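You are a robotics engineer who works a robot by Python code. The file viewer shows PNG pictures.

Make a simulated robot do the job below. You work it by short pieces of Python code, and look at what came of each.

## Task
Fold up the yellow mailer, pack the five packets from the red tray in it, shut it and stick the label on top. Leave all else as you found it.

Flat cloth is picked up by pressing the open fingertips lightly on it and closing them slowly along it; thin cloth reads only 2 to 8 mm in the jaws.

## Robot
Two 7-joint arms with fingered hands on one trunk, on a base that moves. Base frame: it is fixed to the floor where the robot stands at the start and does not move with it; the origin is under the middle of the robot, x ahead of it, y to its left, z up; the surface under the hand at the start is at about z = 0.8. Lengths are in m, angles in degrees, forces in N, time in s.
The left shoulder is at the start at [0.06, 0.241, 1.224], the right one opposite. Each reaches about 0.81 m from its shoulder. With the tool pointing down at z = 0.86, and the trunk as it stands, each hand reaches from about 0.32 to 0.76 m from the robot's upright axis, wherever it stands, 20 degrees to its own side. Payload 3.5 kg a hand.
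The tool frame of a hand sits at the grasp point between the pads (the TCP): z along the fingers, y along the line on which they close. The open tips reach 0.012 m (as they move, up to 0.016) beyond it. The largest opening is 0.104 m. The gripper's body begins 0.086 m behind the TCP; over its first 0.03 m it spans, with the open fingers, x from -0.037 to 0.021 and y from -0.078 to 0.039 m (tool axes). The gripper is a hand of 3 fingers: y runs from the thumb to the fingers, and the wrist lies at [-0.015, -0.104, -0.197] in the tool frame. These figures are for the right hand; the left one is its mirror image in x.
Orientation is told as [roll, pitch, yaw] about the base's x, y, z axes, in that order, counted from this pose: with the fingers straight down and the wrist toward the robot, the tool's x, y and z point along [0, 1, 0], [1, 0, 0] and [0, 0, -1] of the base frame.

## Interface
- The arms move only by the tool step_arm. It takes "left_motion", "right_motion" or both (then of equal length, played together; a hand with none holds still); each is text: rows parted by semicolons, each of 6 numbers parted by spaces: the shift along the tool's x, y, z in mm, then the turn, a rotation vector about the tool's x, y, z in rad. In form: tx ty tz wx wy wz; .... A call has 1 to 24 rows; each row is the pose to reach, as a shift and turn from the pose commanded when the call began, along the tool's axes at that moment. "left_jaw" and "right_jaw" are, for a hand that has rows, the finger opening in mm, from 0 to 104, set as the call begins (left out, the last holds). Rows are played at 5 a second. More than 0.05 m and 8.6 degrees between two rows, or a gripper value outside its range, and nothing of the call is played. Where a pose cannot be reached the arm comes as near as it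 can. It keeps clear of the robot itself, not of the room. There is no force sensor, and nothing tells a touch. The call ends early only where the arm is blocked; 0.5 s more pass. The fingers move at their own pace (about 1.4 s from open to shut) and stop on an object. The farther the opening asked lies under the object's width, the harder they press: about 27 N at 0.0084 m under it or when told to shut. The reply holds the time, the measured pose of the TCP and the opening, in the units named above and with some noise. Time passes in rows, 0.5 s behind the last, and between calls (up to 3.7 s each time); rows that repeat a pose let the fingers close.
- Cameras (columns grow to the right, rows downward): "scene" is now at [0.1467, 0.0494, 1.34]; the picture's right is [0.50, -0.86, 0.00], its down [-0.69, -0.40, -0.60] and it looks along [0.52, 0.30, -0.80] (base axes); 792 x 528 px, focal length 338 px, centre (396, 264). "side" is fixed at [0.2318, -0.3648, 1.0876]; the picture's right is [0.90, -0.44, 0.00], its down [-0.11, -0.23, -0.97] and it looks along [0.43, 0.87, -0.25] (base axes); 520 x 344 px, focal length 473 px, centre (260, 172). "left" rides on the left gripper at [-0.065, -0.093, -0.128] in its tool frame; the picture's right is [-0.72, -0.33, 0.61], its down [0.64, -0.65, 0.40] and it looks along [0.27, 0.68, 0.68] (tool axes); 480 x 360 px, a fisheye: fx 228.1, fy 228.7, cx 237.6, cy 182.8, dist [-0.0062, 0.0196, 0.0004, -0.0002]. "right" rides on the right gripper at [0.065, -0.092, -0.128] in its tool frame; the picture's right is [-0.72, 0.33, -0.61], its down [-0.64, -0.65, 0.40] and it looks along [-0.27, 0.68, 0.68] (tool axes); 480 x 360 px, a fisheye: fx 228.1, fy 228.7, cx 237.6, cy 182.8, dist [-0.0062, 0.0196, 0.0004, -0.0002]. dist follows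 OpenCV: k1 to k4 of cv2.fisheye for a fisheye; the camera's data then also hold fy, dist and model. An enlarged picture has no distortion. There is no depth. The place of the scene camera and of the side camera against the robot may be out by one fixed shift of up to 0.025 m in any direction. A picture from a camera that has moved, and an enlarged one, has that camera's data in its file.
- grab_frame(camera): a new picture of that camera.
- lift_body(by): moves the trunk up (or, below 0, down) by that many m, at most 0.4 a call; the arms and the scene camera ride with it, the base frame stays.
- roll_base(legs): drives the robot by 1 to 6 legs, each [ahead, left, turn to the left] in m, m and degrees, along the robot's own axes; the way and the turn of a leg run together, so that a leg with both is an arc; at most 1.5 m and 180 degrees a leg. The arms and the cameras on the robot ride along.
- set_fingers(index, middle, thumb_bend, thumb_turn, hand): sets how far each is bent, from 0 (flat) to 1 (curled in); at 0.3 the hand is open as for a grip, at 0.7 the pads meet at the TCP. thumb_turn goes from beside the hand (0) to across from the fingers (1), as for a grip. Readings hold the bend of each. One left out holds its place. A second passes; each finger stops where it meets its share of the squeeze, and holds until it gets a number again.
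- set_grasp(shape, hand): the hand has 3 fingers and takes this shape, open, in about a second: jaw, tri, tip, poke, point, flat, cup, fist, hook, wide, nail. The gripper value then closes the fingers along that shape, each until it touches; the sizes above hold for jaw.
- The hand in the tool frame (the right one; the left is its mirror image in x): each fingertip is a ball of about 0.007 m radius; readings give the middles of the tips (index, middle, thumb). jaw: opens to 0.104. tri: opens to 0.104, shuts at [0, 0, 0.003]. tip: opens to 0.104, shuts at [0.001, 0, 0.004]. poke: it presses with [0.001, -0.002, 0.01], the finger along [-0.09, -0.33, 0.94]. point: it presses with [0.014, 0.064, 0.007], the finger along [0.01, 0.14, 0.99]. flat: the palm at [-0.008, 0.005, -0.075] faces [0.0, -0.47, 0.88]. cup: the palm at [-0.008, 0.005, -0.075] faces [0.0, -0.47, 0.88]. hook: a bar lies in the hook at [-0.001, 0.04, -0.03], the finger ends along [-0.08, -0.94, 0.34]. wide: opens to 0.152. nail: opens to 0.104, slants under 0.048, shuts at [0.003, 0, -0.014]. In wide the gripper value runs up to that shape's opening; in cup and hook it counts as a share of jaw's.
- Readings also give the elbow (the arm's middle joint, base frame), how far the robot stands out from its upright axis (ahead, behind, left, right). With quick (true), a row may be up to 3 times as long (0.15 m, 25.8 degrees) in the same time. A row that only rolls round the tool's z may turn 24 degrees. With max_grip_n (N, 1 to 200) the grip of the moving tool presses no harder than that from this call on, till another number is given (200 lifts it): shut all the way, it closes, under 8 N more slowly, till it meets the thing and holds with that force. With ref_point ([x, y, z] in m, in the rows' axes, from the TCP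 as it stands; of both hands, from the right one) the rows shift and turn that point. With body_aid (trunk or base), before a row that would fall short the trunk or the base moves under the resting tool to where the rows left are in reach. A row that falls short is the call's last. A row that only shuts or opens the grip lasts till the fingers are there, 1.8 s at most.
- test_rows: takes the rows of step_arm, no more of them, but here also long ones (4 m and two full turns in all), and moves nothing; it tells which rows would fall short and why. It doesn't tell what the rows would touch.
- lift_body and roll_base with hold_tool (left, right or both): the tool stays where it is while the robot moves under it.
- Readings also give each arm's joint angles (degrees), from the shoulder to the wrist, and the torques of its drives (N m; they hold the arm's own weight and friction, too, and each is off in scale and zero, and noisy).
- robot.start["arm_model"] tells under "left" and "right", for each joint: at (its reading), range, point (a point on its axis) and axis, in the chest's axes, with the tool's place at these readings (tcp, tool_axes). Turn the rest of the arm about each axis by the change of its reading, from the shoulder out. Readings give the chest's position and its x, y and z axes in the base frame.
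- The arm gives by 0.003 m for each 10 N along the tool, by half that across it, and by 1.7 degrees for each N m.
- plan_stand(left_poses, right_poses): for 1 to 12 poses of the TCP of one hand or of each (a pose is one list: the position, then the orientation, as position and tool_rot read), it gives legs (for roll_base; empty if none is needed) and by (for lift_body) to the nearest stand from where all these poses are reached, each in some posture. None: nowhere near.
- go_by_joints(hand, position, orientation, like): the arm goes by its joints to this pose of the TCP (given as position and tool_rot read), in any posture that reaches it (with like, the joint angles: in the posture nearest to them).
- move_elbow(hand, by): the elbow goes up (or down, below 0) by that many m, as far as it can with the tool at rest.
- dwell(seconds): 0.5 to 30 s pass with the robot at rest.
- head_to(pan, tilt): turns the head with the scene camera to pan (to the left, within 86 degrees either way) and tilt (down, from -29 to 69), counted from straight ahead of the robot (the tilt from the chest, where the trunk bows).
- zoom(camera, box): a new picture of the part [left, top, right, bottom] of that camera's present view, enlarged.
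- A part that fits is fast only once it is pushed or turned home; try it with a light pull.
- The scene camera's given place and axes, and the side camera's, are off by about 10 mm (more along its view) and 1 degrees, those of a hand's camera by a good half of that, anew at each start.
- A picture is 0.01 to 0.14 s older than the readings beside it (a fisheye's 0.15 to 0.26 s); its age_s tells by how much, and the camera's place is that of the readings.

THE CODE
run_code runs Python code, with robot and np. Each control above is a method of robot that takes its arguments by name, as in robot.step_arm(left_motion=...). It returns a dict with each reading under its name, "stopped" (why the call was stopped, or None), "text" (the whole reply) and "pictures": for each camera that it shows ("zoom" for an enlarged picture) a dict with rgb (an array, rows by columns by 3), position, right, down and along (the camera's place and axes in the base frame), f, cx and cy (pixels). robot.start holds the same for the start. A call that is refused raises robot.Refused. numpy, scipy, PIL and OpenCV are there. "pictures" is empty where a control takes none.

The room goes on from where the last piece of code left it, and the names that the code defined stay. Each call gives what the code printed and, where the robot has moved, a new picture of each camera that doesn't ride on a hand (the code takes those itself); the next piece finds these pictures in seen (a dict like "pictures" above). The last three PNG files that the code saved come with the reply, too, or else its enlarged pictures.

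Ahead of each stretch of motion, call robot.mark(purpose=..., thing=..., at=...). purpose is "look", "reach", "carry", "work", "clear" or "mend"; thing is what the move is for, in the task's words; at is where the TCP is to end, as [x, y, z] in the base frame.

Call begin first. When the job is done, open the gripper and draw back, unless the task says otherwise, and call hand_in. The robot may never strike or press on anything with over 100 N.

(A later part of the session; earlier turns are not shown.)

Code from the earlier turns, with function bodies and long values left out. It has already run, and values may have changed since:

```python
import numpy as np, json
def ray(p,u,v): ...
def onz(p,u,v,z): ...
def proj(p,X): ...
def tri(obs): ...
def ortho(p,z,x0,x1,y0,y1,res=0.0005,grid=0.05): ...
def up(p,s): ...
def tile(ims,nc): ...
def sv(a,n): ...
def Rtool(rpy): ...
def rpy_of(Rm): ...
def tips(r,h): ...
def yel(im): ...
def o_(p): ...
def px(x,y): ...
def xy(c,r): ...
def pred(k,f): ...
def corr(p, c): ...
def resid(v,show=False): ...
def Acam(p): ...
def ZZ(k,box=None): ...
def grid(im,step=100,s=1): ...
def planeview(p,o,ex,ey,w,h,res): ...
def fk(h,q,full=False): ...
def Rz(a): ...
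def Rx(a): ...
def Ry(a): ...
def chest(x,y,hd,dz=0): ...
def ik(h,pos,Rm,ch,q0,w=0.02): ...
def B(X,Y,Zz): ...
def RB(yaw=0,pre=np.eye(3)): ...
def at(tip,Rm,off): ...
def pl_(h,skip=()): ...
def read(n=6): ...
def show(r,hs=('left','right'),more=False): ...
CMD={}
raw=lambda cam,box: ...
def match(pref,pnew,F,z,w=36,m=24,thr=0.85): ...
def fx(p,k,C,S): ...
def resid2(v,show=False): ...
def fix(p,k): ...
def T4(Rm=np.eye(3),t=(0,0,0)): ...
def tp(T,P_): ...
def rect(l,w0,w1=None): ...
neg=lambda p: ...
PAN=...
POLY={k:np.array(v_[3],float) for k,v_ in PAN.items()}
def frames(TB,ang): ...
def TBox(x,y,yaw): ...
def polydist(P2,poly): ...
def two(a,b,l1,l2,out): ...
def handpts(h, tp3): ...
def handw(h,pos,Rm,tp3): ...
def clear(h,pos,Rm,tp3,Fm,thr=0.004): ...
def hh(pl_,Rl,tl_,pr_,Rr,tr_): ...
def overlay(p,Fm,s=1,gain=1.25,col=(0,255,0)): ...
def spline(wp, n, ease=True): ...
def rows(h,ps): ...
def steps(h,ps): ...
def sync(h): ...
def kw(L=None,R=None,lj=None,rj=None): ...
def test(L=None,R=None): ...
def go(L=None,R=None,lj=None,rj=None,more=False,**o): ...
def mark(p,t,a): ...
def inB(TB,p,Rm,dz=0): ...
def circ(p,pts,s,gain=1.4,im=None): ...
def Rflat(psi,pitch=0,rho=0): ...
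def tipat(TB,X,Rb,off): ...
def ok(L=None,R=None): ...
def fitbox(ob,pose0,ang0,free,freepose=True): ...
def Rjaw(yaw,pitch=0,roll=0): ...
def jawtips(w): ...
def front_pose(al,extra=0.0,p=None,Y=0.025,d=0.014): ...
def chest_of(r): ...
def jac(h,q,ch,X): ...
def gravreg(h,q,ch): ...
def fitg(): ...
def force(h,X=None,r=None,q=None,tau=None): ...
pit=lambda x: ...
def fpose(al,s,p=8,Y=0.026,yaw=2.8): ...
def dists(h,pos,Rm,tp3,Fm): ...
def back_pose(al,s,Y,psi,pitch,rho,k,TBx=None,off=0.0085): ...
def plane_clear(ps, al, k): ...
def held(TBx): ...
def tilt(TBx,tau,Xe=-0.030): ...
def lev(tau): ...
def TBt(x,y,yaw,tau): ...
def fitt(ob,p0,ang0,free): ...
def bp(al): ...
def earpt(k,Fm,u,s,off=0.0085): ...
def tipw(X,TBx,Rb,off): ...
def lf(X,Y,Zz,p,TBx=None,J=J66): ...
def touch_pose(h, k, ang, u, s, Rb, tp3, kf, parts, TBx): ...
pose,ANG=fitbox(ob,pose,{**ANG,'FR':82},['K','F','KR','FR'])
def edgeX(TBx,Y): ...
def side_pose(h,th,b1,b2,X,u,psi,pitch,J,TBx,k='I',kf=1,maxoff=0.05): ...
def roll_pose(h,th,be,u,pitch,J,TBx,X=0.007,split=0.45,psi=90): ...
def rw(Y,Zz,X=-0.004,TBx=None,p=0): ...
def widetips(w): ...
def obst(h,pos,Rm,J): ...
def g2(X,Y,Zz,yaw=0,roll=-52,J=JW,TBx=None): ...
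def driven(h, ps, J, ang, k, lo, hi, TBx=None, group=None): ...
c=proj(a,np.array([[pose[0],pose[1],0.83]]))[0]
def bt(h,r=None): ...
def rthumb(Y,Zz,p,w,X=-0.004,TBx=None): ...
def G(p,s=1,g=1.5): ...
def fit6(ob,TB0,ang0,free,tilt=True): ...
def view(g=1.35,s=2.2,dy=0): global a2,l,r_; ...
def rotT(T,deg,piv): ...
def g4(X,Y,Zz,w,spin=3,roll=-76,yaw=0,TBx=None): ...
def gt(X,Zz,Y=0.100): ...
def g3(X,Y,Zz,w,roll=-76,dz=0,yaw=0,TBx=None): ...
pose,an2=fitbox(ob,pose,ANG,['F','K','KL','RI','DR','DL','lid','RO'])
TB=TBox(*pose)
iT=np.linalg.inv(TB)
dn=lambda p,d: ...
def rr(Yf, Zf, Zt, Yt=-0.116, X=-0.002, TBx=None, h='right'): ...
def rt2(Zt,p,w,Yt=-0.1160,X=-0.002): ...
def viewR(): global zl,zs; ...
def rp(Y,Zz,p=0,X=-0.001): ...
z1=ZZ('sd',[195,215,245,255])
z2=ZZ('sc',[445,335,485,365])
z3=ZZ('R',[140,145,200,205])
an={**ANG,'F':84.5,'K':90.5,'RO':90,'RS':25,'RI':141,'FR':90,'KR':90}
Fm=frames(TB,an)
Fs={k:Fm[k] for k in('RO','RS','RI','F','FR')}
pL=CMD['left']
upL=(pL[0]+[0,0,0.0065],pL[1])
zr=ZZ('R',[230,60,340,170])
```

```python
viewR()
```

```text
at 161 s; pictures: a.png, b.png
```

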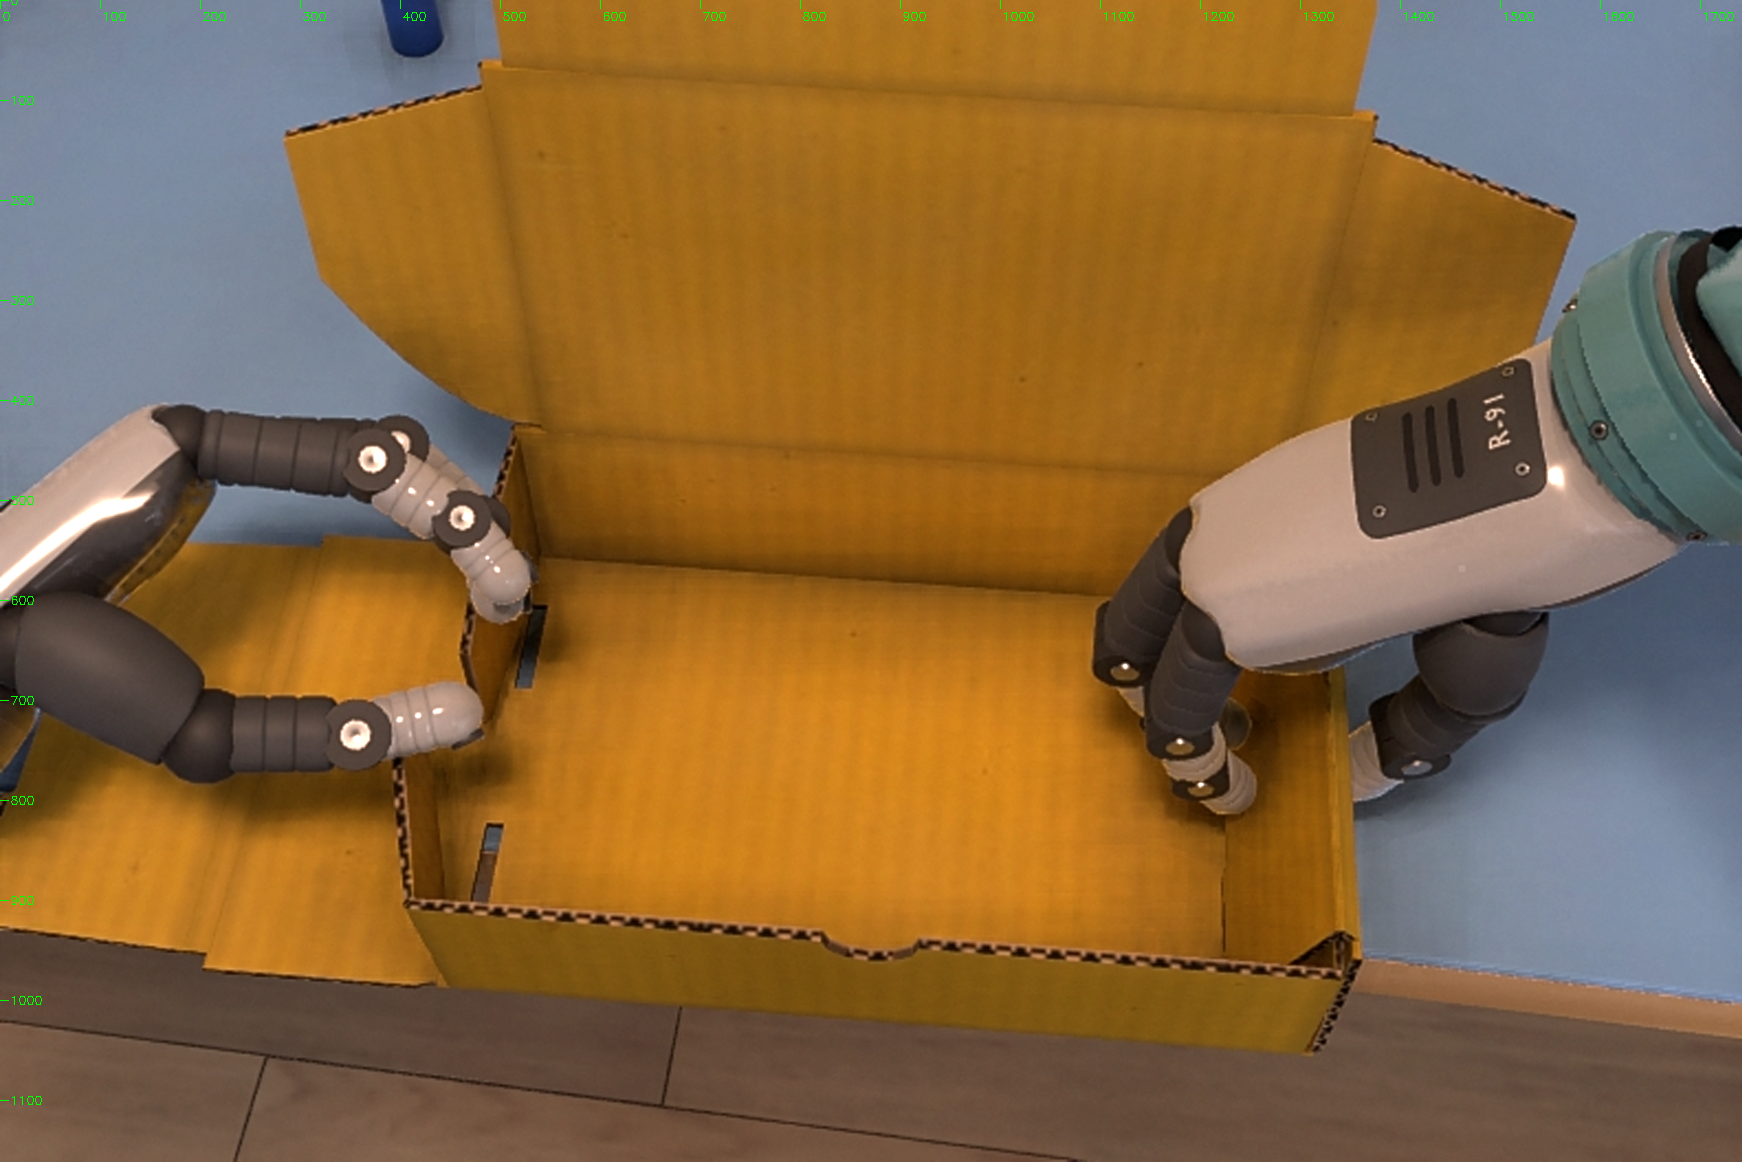

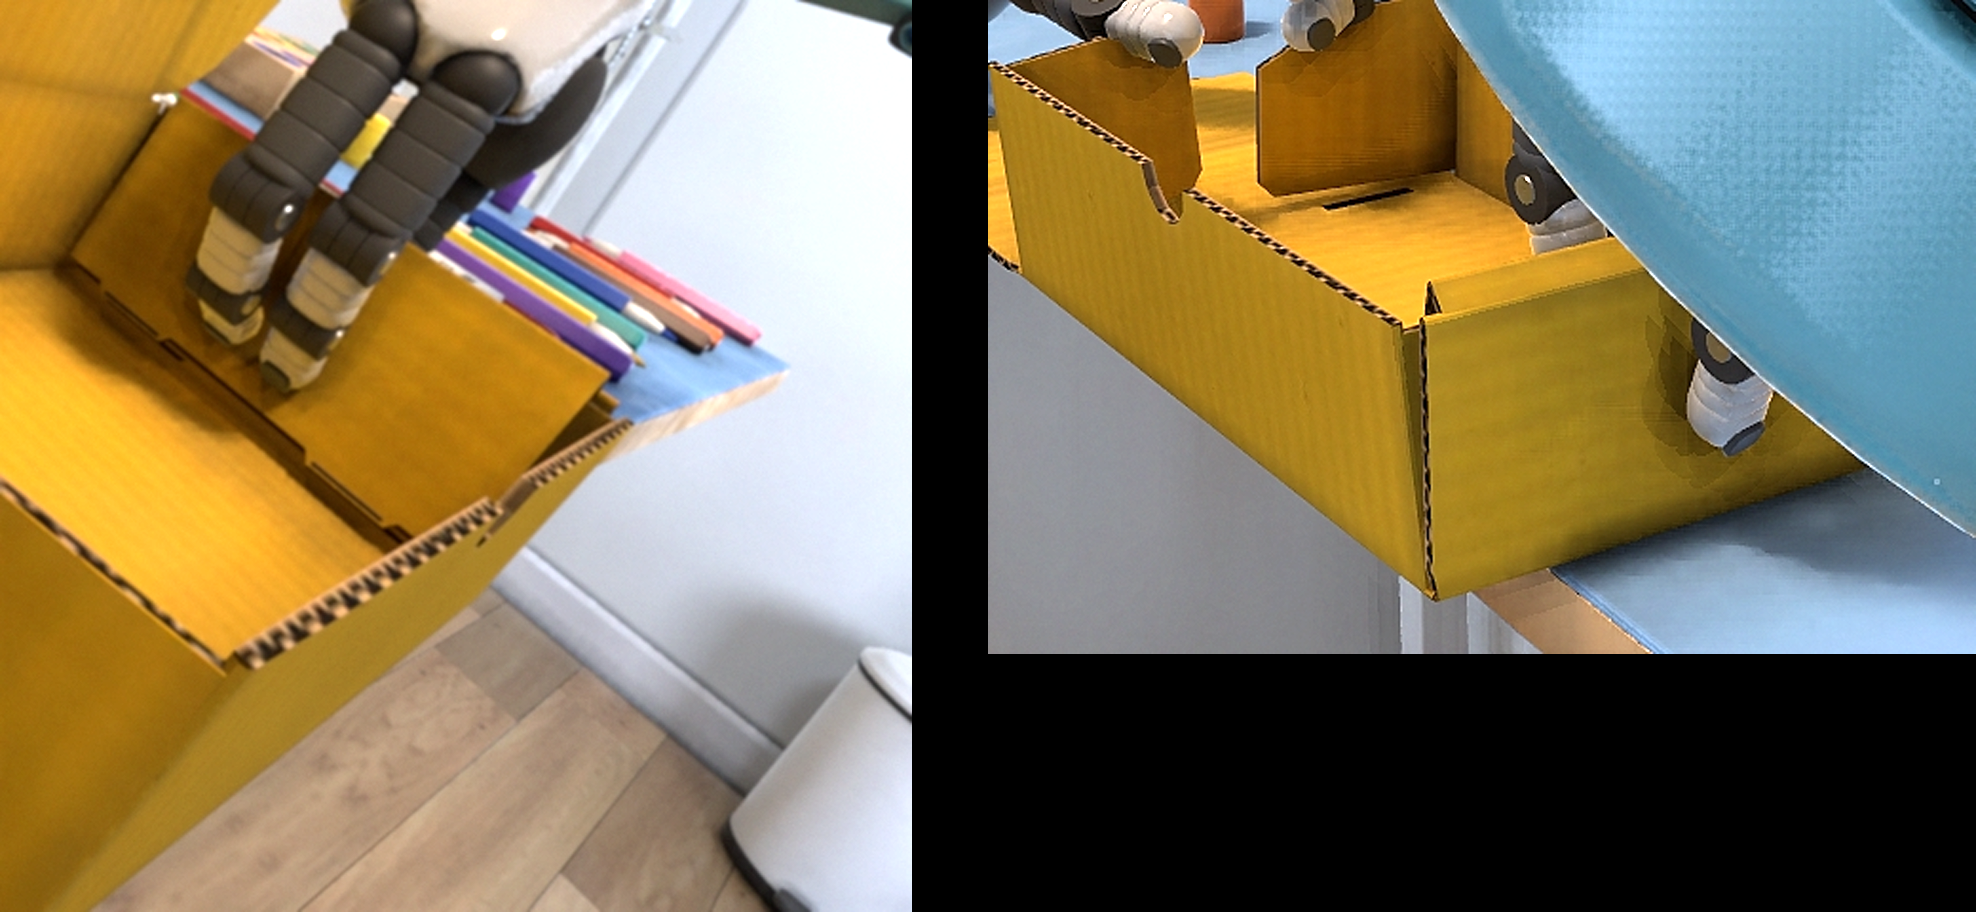

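```python
print(ANG,pose)
print(PAN)
print({k:np.round(np.array(v)*1000,1).tolist() for k,v in POLY.items()})
print(bt('left'),bt('right'),force('left'),force('right'))
print(tp(iT,CMD['left'][0]),rpy_of(CMD['left'][1]))
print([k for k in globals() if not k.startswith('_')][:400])
z=ZZ('sc',[c[0]-100,c[1]-60,c[0]-20,c[1]+40]); zs2=ZZ('sd',[140,160,250,240])
sv(tile([G(z,1.6,1.5),G(zs2,1.8,1.7)],2),'b.png')
```

```text
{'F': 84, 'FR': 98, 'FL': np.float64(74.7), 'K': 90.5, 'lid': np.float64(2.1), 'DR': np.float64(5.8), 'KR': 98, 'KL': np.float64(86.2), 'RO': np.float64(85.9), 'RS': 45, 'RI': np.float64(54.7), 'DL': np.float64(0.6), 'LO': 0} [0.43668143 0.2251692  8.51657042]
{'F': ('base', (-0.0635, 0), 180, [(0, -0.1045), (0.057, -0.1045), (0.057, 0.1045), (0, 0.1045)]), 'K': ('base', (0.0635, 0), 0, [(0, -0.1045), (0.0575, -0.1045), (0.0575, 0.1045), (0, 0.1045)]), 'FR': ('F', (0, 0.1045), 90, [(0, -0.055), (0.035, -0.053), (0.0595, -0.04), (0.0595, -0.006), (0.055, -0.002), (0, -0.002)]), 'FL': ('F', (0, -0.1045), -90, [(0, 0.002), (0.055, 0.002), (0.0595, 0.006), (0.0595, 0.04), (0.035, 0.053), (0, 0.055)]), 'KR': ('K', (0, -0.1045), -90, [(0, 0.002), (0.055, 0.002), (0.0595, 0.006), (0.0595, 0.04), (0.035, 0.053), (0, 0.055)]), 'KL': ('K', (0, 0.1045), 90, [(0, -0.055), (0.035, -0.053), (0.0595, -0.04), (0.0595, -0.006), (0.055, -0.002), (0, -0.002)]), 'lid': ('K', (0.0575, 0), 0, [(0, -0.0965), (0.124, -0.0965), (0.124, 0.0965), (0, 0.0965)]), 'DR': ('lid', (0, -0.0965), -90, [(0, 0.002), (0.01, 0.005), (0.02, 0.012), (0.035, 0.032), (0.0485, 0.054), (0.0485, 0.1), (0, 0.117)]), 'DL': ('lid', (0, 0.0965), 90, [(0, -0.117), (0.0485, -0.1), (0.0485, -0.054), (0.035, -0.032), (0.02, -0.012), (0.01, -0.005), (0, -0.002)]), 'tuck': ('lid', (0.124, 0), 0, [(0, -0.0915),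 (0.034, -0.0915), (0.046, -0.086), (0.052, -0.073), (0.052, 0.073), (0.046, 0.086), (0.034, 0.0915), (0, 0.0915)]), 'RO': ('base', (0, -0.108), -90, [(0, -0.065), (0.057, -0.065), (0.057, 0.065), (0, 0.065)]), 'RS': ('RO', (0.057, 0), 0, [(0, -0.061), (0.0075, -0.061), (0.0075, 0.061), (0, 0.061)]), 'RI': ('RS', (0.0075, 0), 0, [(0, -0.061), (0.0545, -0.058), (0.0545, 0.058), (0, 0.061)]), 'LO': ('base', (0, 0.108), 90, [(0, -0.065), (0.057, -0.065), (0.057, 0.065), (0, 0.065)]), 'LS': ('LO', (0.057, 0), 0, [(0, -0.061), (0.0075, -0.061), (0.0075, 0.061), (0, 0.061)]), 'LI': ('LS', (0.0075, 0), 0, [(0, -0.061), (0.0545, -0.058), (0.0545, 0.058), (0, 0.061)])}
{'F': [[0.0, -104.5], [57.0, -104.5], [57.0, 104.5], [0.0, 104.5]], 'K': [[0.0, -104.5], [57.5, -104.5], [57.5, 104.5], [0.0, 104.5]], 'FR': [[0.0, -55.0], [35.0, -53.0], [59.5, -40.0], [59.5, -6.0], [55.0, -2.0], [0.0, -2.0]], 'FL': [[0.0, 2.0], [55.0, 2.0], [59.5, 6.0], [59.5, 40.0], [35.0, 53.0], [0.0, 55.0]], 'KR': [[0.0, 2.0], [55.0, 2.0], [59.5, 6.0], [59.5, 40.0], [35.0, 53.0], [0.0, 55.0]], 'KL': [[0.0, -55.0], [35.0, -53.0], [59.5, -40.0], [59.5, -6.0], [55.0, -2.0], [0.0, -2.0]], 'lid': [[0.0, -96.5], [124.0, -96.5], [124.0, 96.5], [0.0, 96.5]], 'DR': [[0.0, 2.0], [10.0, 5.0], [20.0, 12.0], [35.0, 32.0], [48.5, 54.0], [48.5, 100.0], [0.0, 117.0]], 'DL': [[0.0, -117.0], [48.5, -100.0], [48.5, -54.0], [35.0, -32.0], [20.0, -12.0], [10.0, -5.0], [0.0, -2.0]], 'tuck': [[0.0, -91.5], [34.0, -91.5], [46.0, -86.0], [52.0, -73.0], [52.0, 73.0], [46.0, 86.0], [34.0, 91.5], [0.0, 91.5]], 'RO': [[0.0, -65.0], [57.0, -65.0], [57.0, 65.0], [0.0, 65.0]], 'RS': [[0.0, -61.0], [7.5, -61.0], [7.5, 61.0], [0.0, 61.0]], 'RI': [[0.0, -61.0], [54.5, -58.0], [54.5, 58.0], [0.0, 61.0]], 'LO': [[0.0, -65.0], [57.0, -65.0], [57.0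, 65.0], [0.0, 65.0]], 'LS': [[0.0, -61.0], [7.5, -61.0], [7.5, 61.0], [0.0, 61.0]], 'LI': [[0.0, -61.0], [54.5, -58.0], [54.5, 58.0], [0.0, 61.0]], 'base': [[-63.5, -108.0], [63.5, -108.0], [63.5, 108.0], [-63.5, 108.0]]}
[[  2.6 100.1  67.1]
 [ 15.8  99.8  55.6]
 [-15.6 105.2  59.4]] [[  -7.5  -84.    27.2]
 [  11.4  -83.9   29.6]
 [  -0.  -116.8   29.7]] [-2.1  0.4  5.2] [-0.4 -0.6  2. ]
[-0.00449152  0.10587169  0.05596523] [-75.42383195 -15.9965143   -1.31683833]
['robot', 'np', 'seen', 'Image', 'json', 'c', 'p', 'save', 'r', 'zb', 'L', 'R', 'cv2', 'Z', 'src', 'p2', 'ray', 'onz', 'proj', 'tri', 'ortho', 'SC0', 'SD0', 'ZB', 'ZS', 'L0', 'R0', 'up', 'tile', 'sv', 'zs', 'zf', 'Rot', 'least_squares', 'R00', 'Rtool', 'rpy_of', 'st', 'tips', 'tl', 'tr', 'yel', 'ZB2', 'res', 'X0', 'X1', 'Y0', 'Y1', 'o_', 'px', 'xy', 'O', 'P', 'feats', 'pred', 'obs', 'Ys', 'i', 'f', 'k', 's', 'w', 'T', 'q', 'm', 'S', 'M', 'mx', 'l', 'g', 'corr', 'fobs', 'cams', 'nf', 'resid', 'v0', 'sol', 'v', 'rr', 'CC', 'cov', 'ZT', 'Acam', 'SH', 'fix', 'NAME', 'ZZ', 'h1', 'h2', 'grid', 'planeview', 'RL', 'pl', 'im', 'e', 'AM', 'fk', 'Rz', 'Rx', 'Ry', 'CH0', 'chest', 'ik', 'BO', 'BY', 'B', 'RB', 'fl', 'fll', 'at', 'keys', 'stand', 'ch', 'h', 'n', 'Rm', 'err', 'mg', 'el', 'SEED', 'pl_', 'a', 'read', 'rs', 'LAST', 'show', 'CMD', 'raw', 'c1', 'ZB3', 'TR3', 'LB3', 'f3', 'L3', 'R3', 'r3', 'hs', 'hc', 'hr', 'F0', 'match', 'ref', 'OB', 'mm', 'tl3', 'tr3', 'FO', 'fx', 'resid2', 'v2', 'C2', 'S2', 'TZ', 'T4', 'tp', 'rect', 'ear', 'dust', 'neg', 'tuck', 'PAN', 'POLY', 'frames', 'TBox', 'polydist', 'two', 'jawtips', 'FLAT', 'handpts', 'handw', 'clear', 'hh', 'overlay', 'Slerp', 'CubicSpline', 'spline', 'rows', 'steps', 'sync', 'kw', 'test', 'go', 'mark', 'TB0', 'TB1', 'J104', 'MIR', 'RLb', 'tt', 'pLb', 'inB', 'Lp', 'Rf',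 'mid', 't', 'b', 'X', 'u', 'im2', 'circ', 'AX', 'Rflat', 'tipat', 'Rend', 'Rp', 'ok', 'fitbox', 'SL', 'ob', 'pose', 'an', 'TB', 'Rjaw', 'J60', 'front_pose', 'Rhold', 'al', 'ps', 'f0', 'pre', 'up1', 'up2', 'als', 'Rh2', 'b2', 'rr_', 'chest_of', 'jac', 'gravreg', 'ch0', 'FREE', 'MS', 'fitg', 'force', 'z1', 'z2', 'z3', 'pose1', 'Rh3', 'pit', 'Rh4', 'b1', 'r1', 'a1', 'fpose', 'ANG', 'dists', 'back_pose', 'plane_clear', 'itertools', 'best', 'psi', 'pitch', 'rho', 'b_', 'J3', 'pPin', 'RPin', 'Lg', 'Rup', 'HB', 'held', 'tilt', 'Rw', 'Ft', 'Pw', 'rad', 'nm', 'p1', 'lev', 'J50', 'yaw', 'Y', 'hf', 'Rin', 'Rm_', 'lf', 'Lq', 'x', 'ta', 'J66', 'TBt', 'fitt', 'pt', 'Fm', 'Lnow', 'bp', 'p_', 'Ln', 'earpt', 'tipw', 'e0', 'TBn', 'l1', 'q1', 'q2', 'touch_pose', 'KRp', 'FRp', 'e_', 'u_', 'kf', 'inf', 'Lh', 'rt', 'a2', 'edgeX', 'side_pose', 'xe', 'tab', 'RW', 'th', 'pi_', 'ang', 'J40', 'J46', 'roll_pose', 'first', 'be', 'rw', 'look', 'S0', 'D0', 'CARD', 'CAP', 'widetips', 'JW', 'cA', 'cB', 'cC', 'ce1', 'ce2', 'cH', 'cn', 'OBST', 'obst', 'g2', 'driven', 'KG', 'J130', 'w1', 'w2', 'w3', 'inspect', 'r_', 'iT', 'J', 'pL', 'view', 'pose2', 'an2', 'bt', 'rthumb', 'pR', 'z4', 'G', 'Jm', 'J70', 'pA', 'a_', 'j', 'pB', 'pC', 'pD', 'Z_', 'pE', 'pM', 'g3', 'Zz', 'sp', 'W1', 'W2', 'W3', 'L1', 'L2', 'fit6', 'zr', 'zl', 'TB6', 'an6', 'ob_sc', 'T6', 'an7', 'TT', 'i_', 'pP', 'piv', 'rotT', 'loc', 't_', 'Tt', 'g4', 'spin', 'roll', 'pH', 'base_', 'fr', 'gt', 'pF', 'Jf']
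at 161 s; pictures: none, as the robot has not moved
```

View /workdir/runs/start0/b.png

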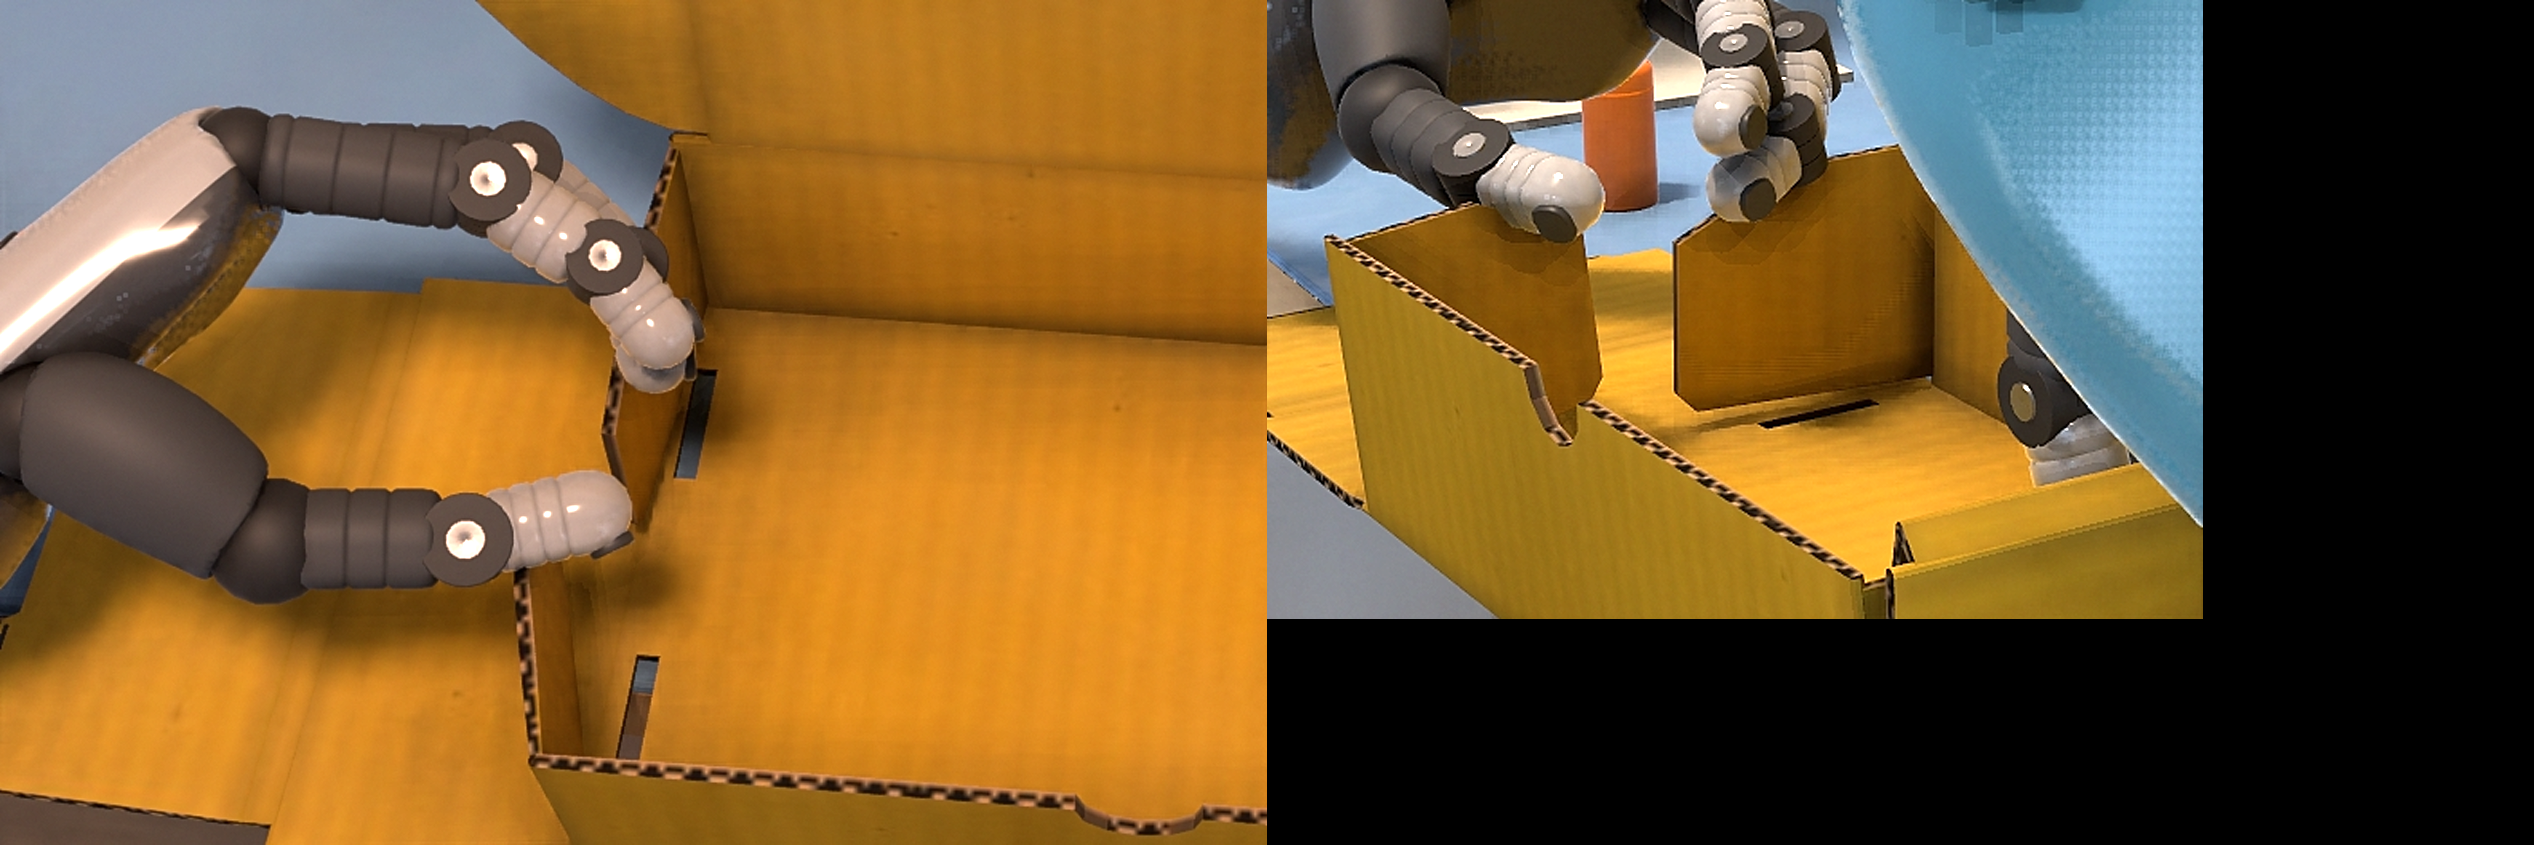

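```python
p0=CMD['left']
mark('work','yellow mailer: hold front and back walls upright',dn(p0,0.005)[0])
go(L=[dn(p0,0.0025),dn(p0,0.005)])
print(bt('left'),force('left'))
viewR()
```

```text
t 161.7 stopped: None
left: p[0.4172, 0.3262, 0.861] r[-75.7, -16.7, -1.8] w0.0257 b[0.6, 0.61, 0.61, 1.0] q[55.5, 49.6, -105.5, 82.1, 41.7, 48.0, 81.3] dev mm [ 0.6 -3.   9.5] deg [-0.3 -0.7 -0.6]
right: p[0.4519, 0.126, 0.8322] r[-0.1, 0.0, 98.5] w0.019 b[0.64, 0.63, 0.63, 1.0] q[44.6, 35.7, -57.7, 100.6, 73.4, -64.0, -40.6] dev mm [ 1.3  0.4 -0.3] deg [ 0.  -0.1 -0. ]
[[ 12.6  94.5  70.6]
 [ 16.6  98.2  55.6]
 [-20.2 103.2  59.9]] [-0.4  1.6 15.4]
at 162 s; pictures: scene, side, a.png, b.png
```

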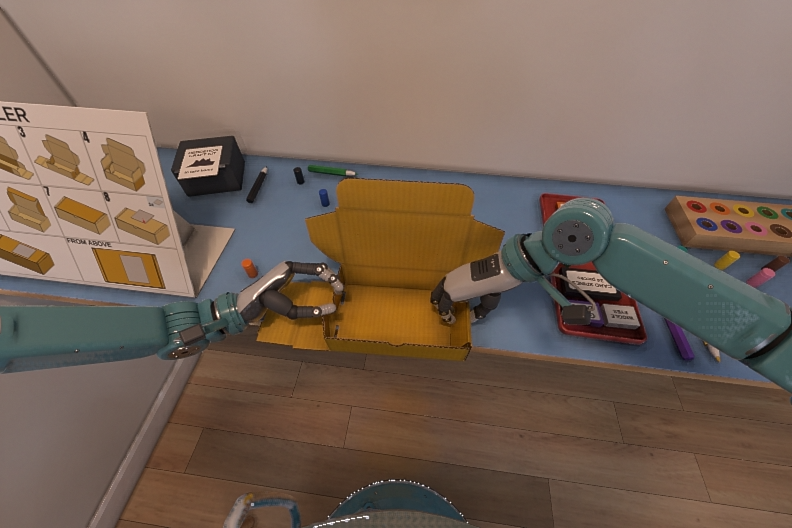

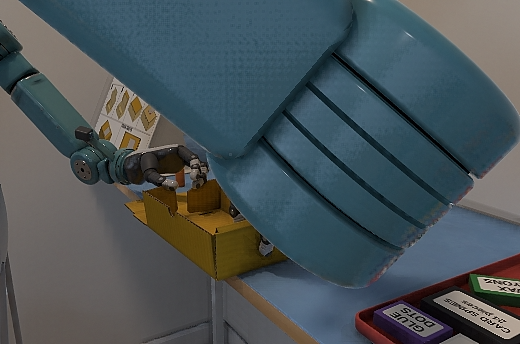

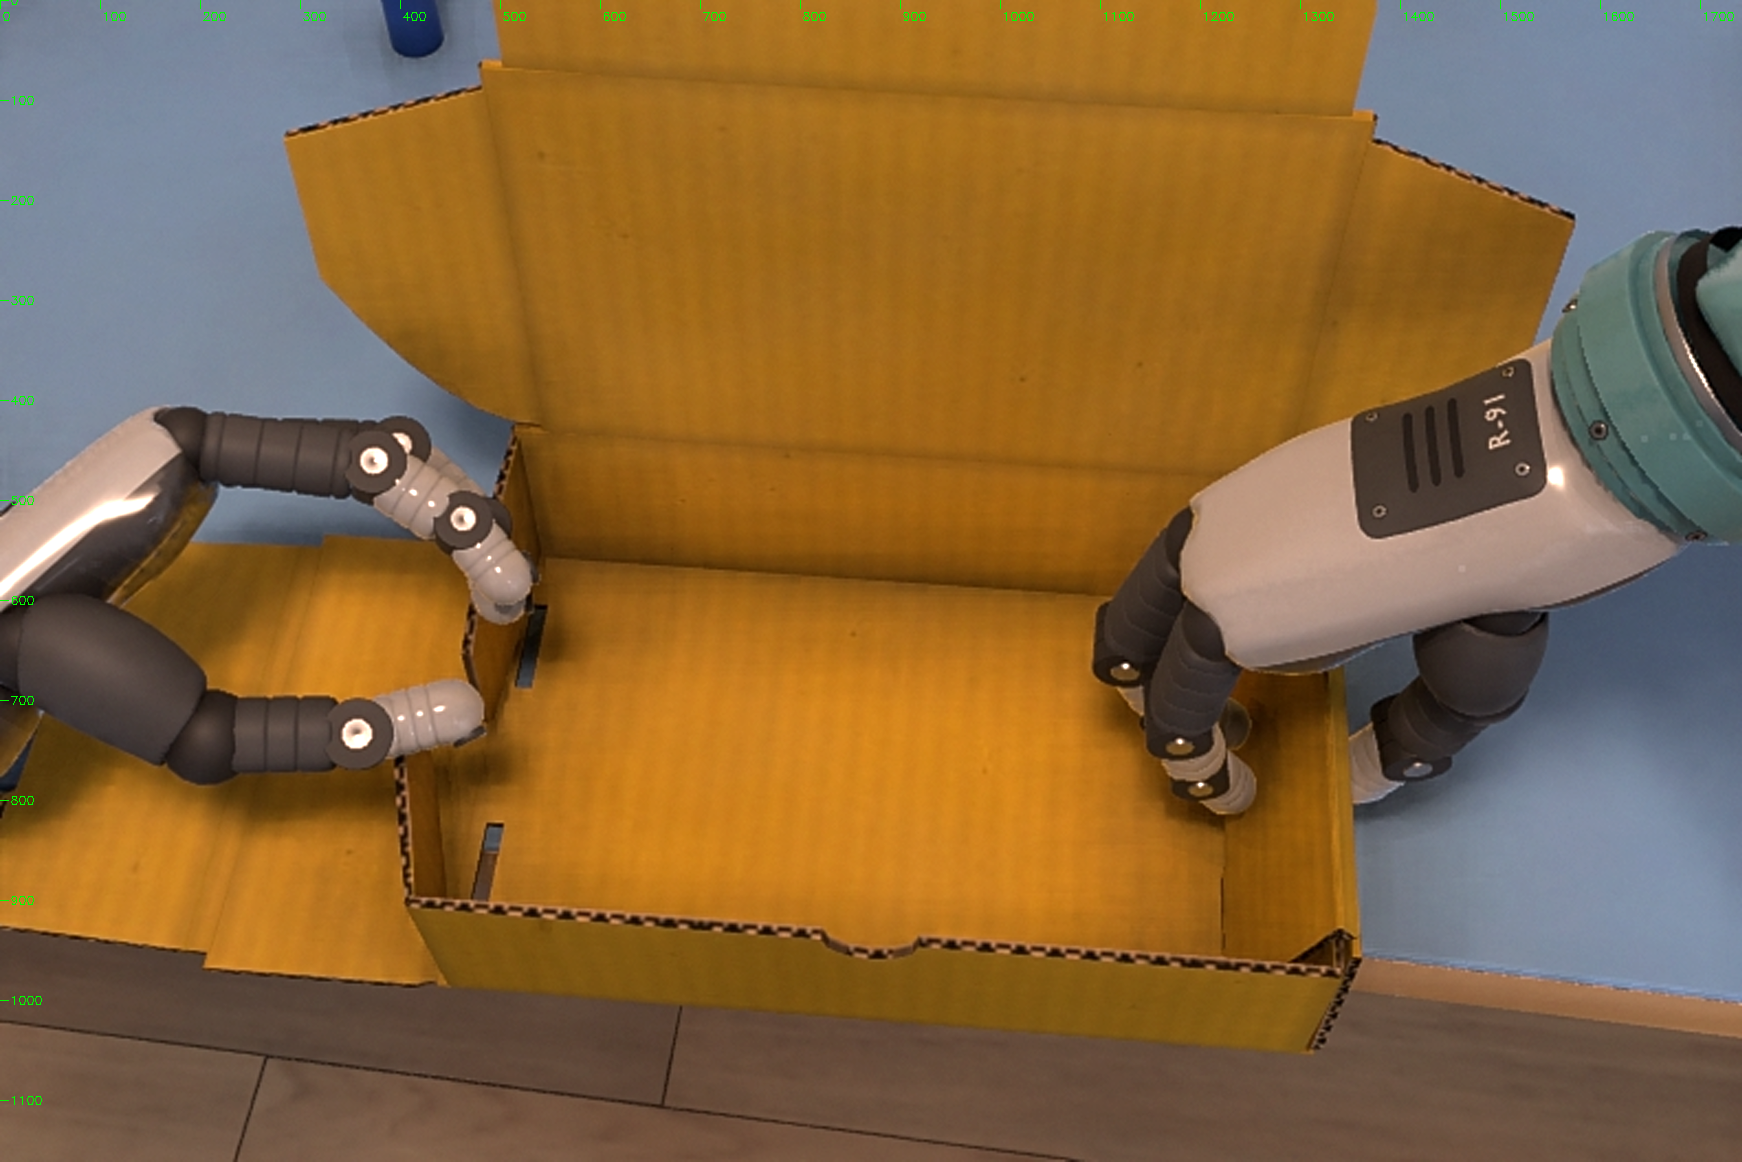

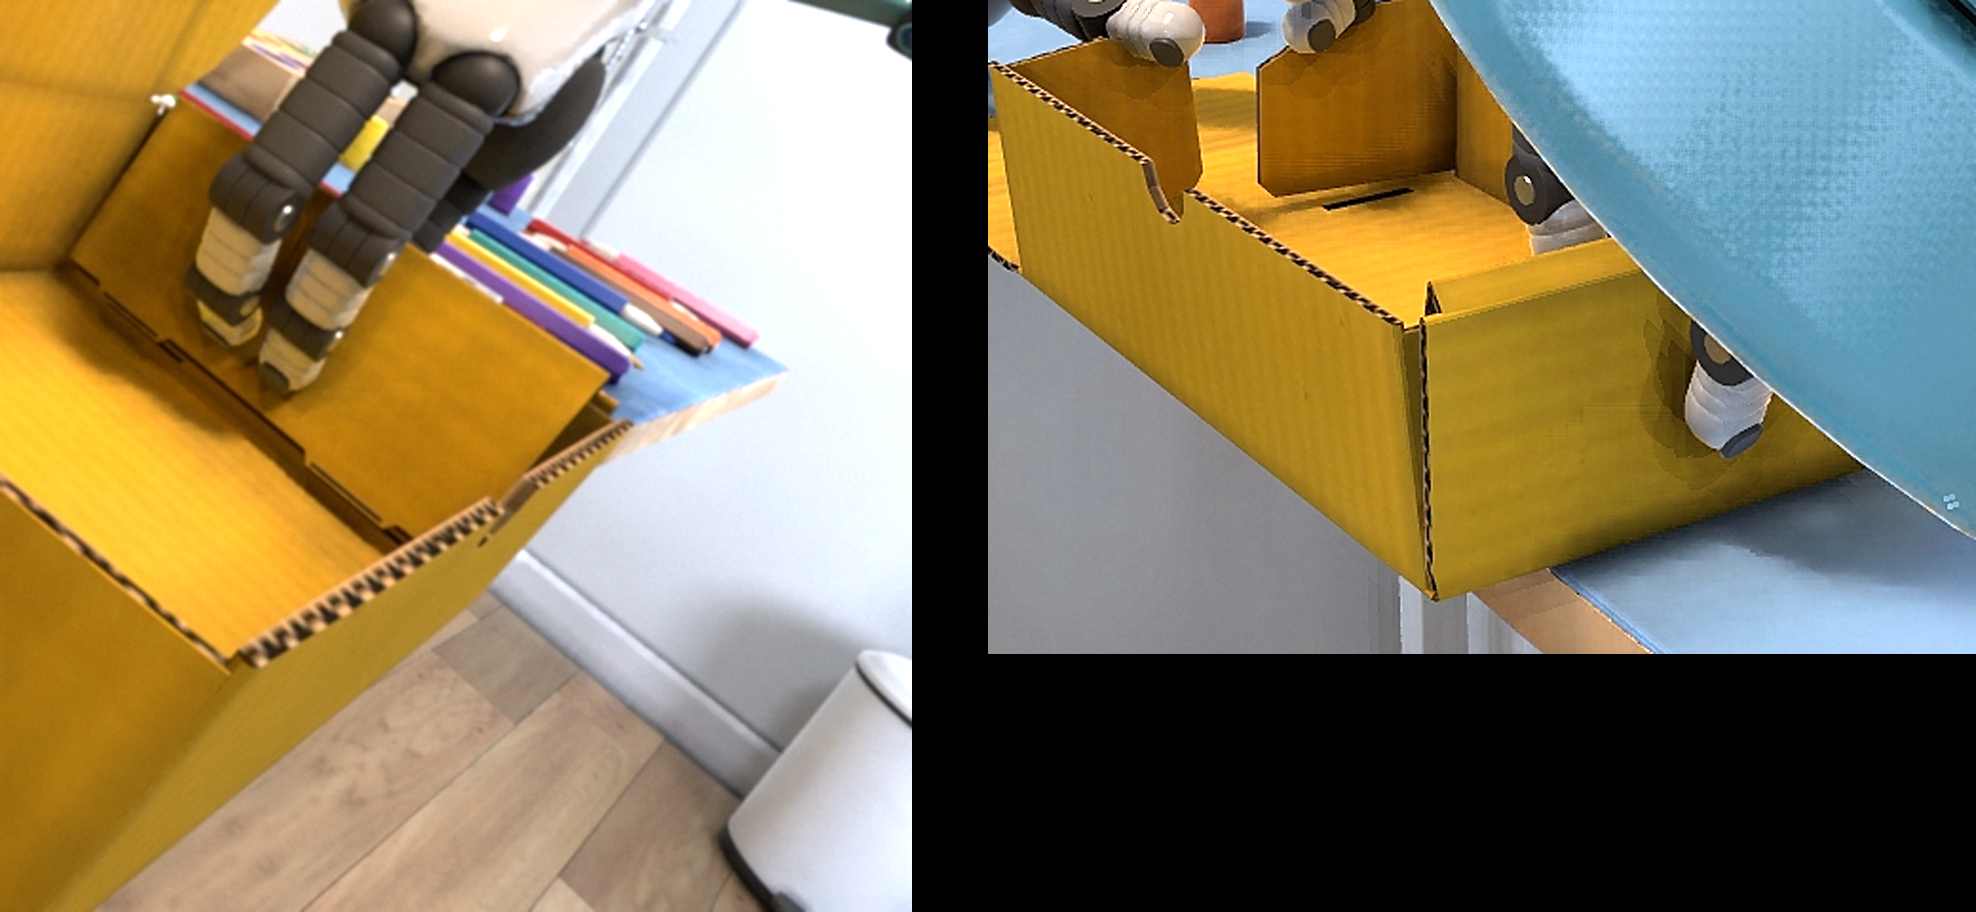

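```python
p0=CMD['left']
go(L=[dn(p0,0.003),dn(p0,0.003)],lj=15)
print(bt('left'),force('left'))
viewR()
```

```text
t 162.5 stopped: None
left: p[0.418, 0.3272, 0.8561] r[-75.5, -17.4, -1.8] w0.0145 b[0.71, 0.67, 0.67, 1.0] q[54.9, 49.0, -105.3, 80.9, 41.6, 48.8, 80.7] dev mm [ 1.4 -2.   7.6] deg [-0.1 -1.4 -0.5]
right: p[0.4516, 0.1259, 0.8322] r[-0.1, 0.0, 98.5] w0.019 b[0.63, 0.63, 0.63, 1.0] q[44.6, 35.7, -57.7, 100.6, 73.4, -64.0, -40.6] dev mm [ 1.   0.3 -0.3] deg [ 0.  -0.1 -0. ]
[[  2.3  99.9  62.3]
 [ 12.1 102.3  50.9]
 [ -3.3 106.6  56.3]] [-2.6 -0.  15.2]
at 162 s; pictures: scene, side, a.png, b.png
```

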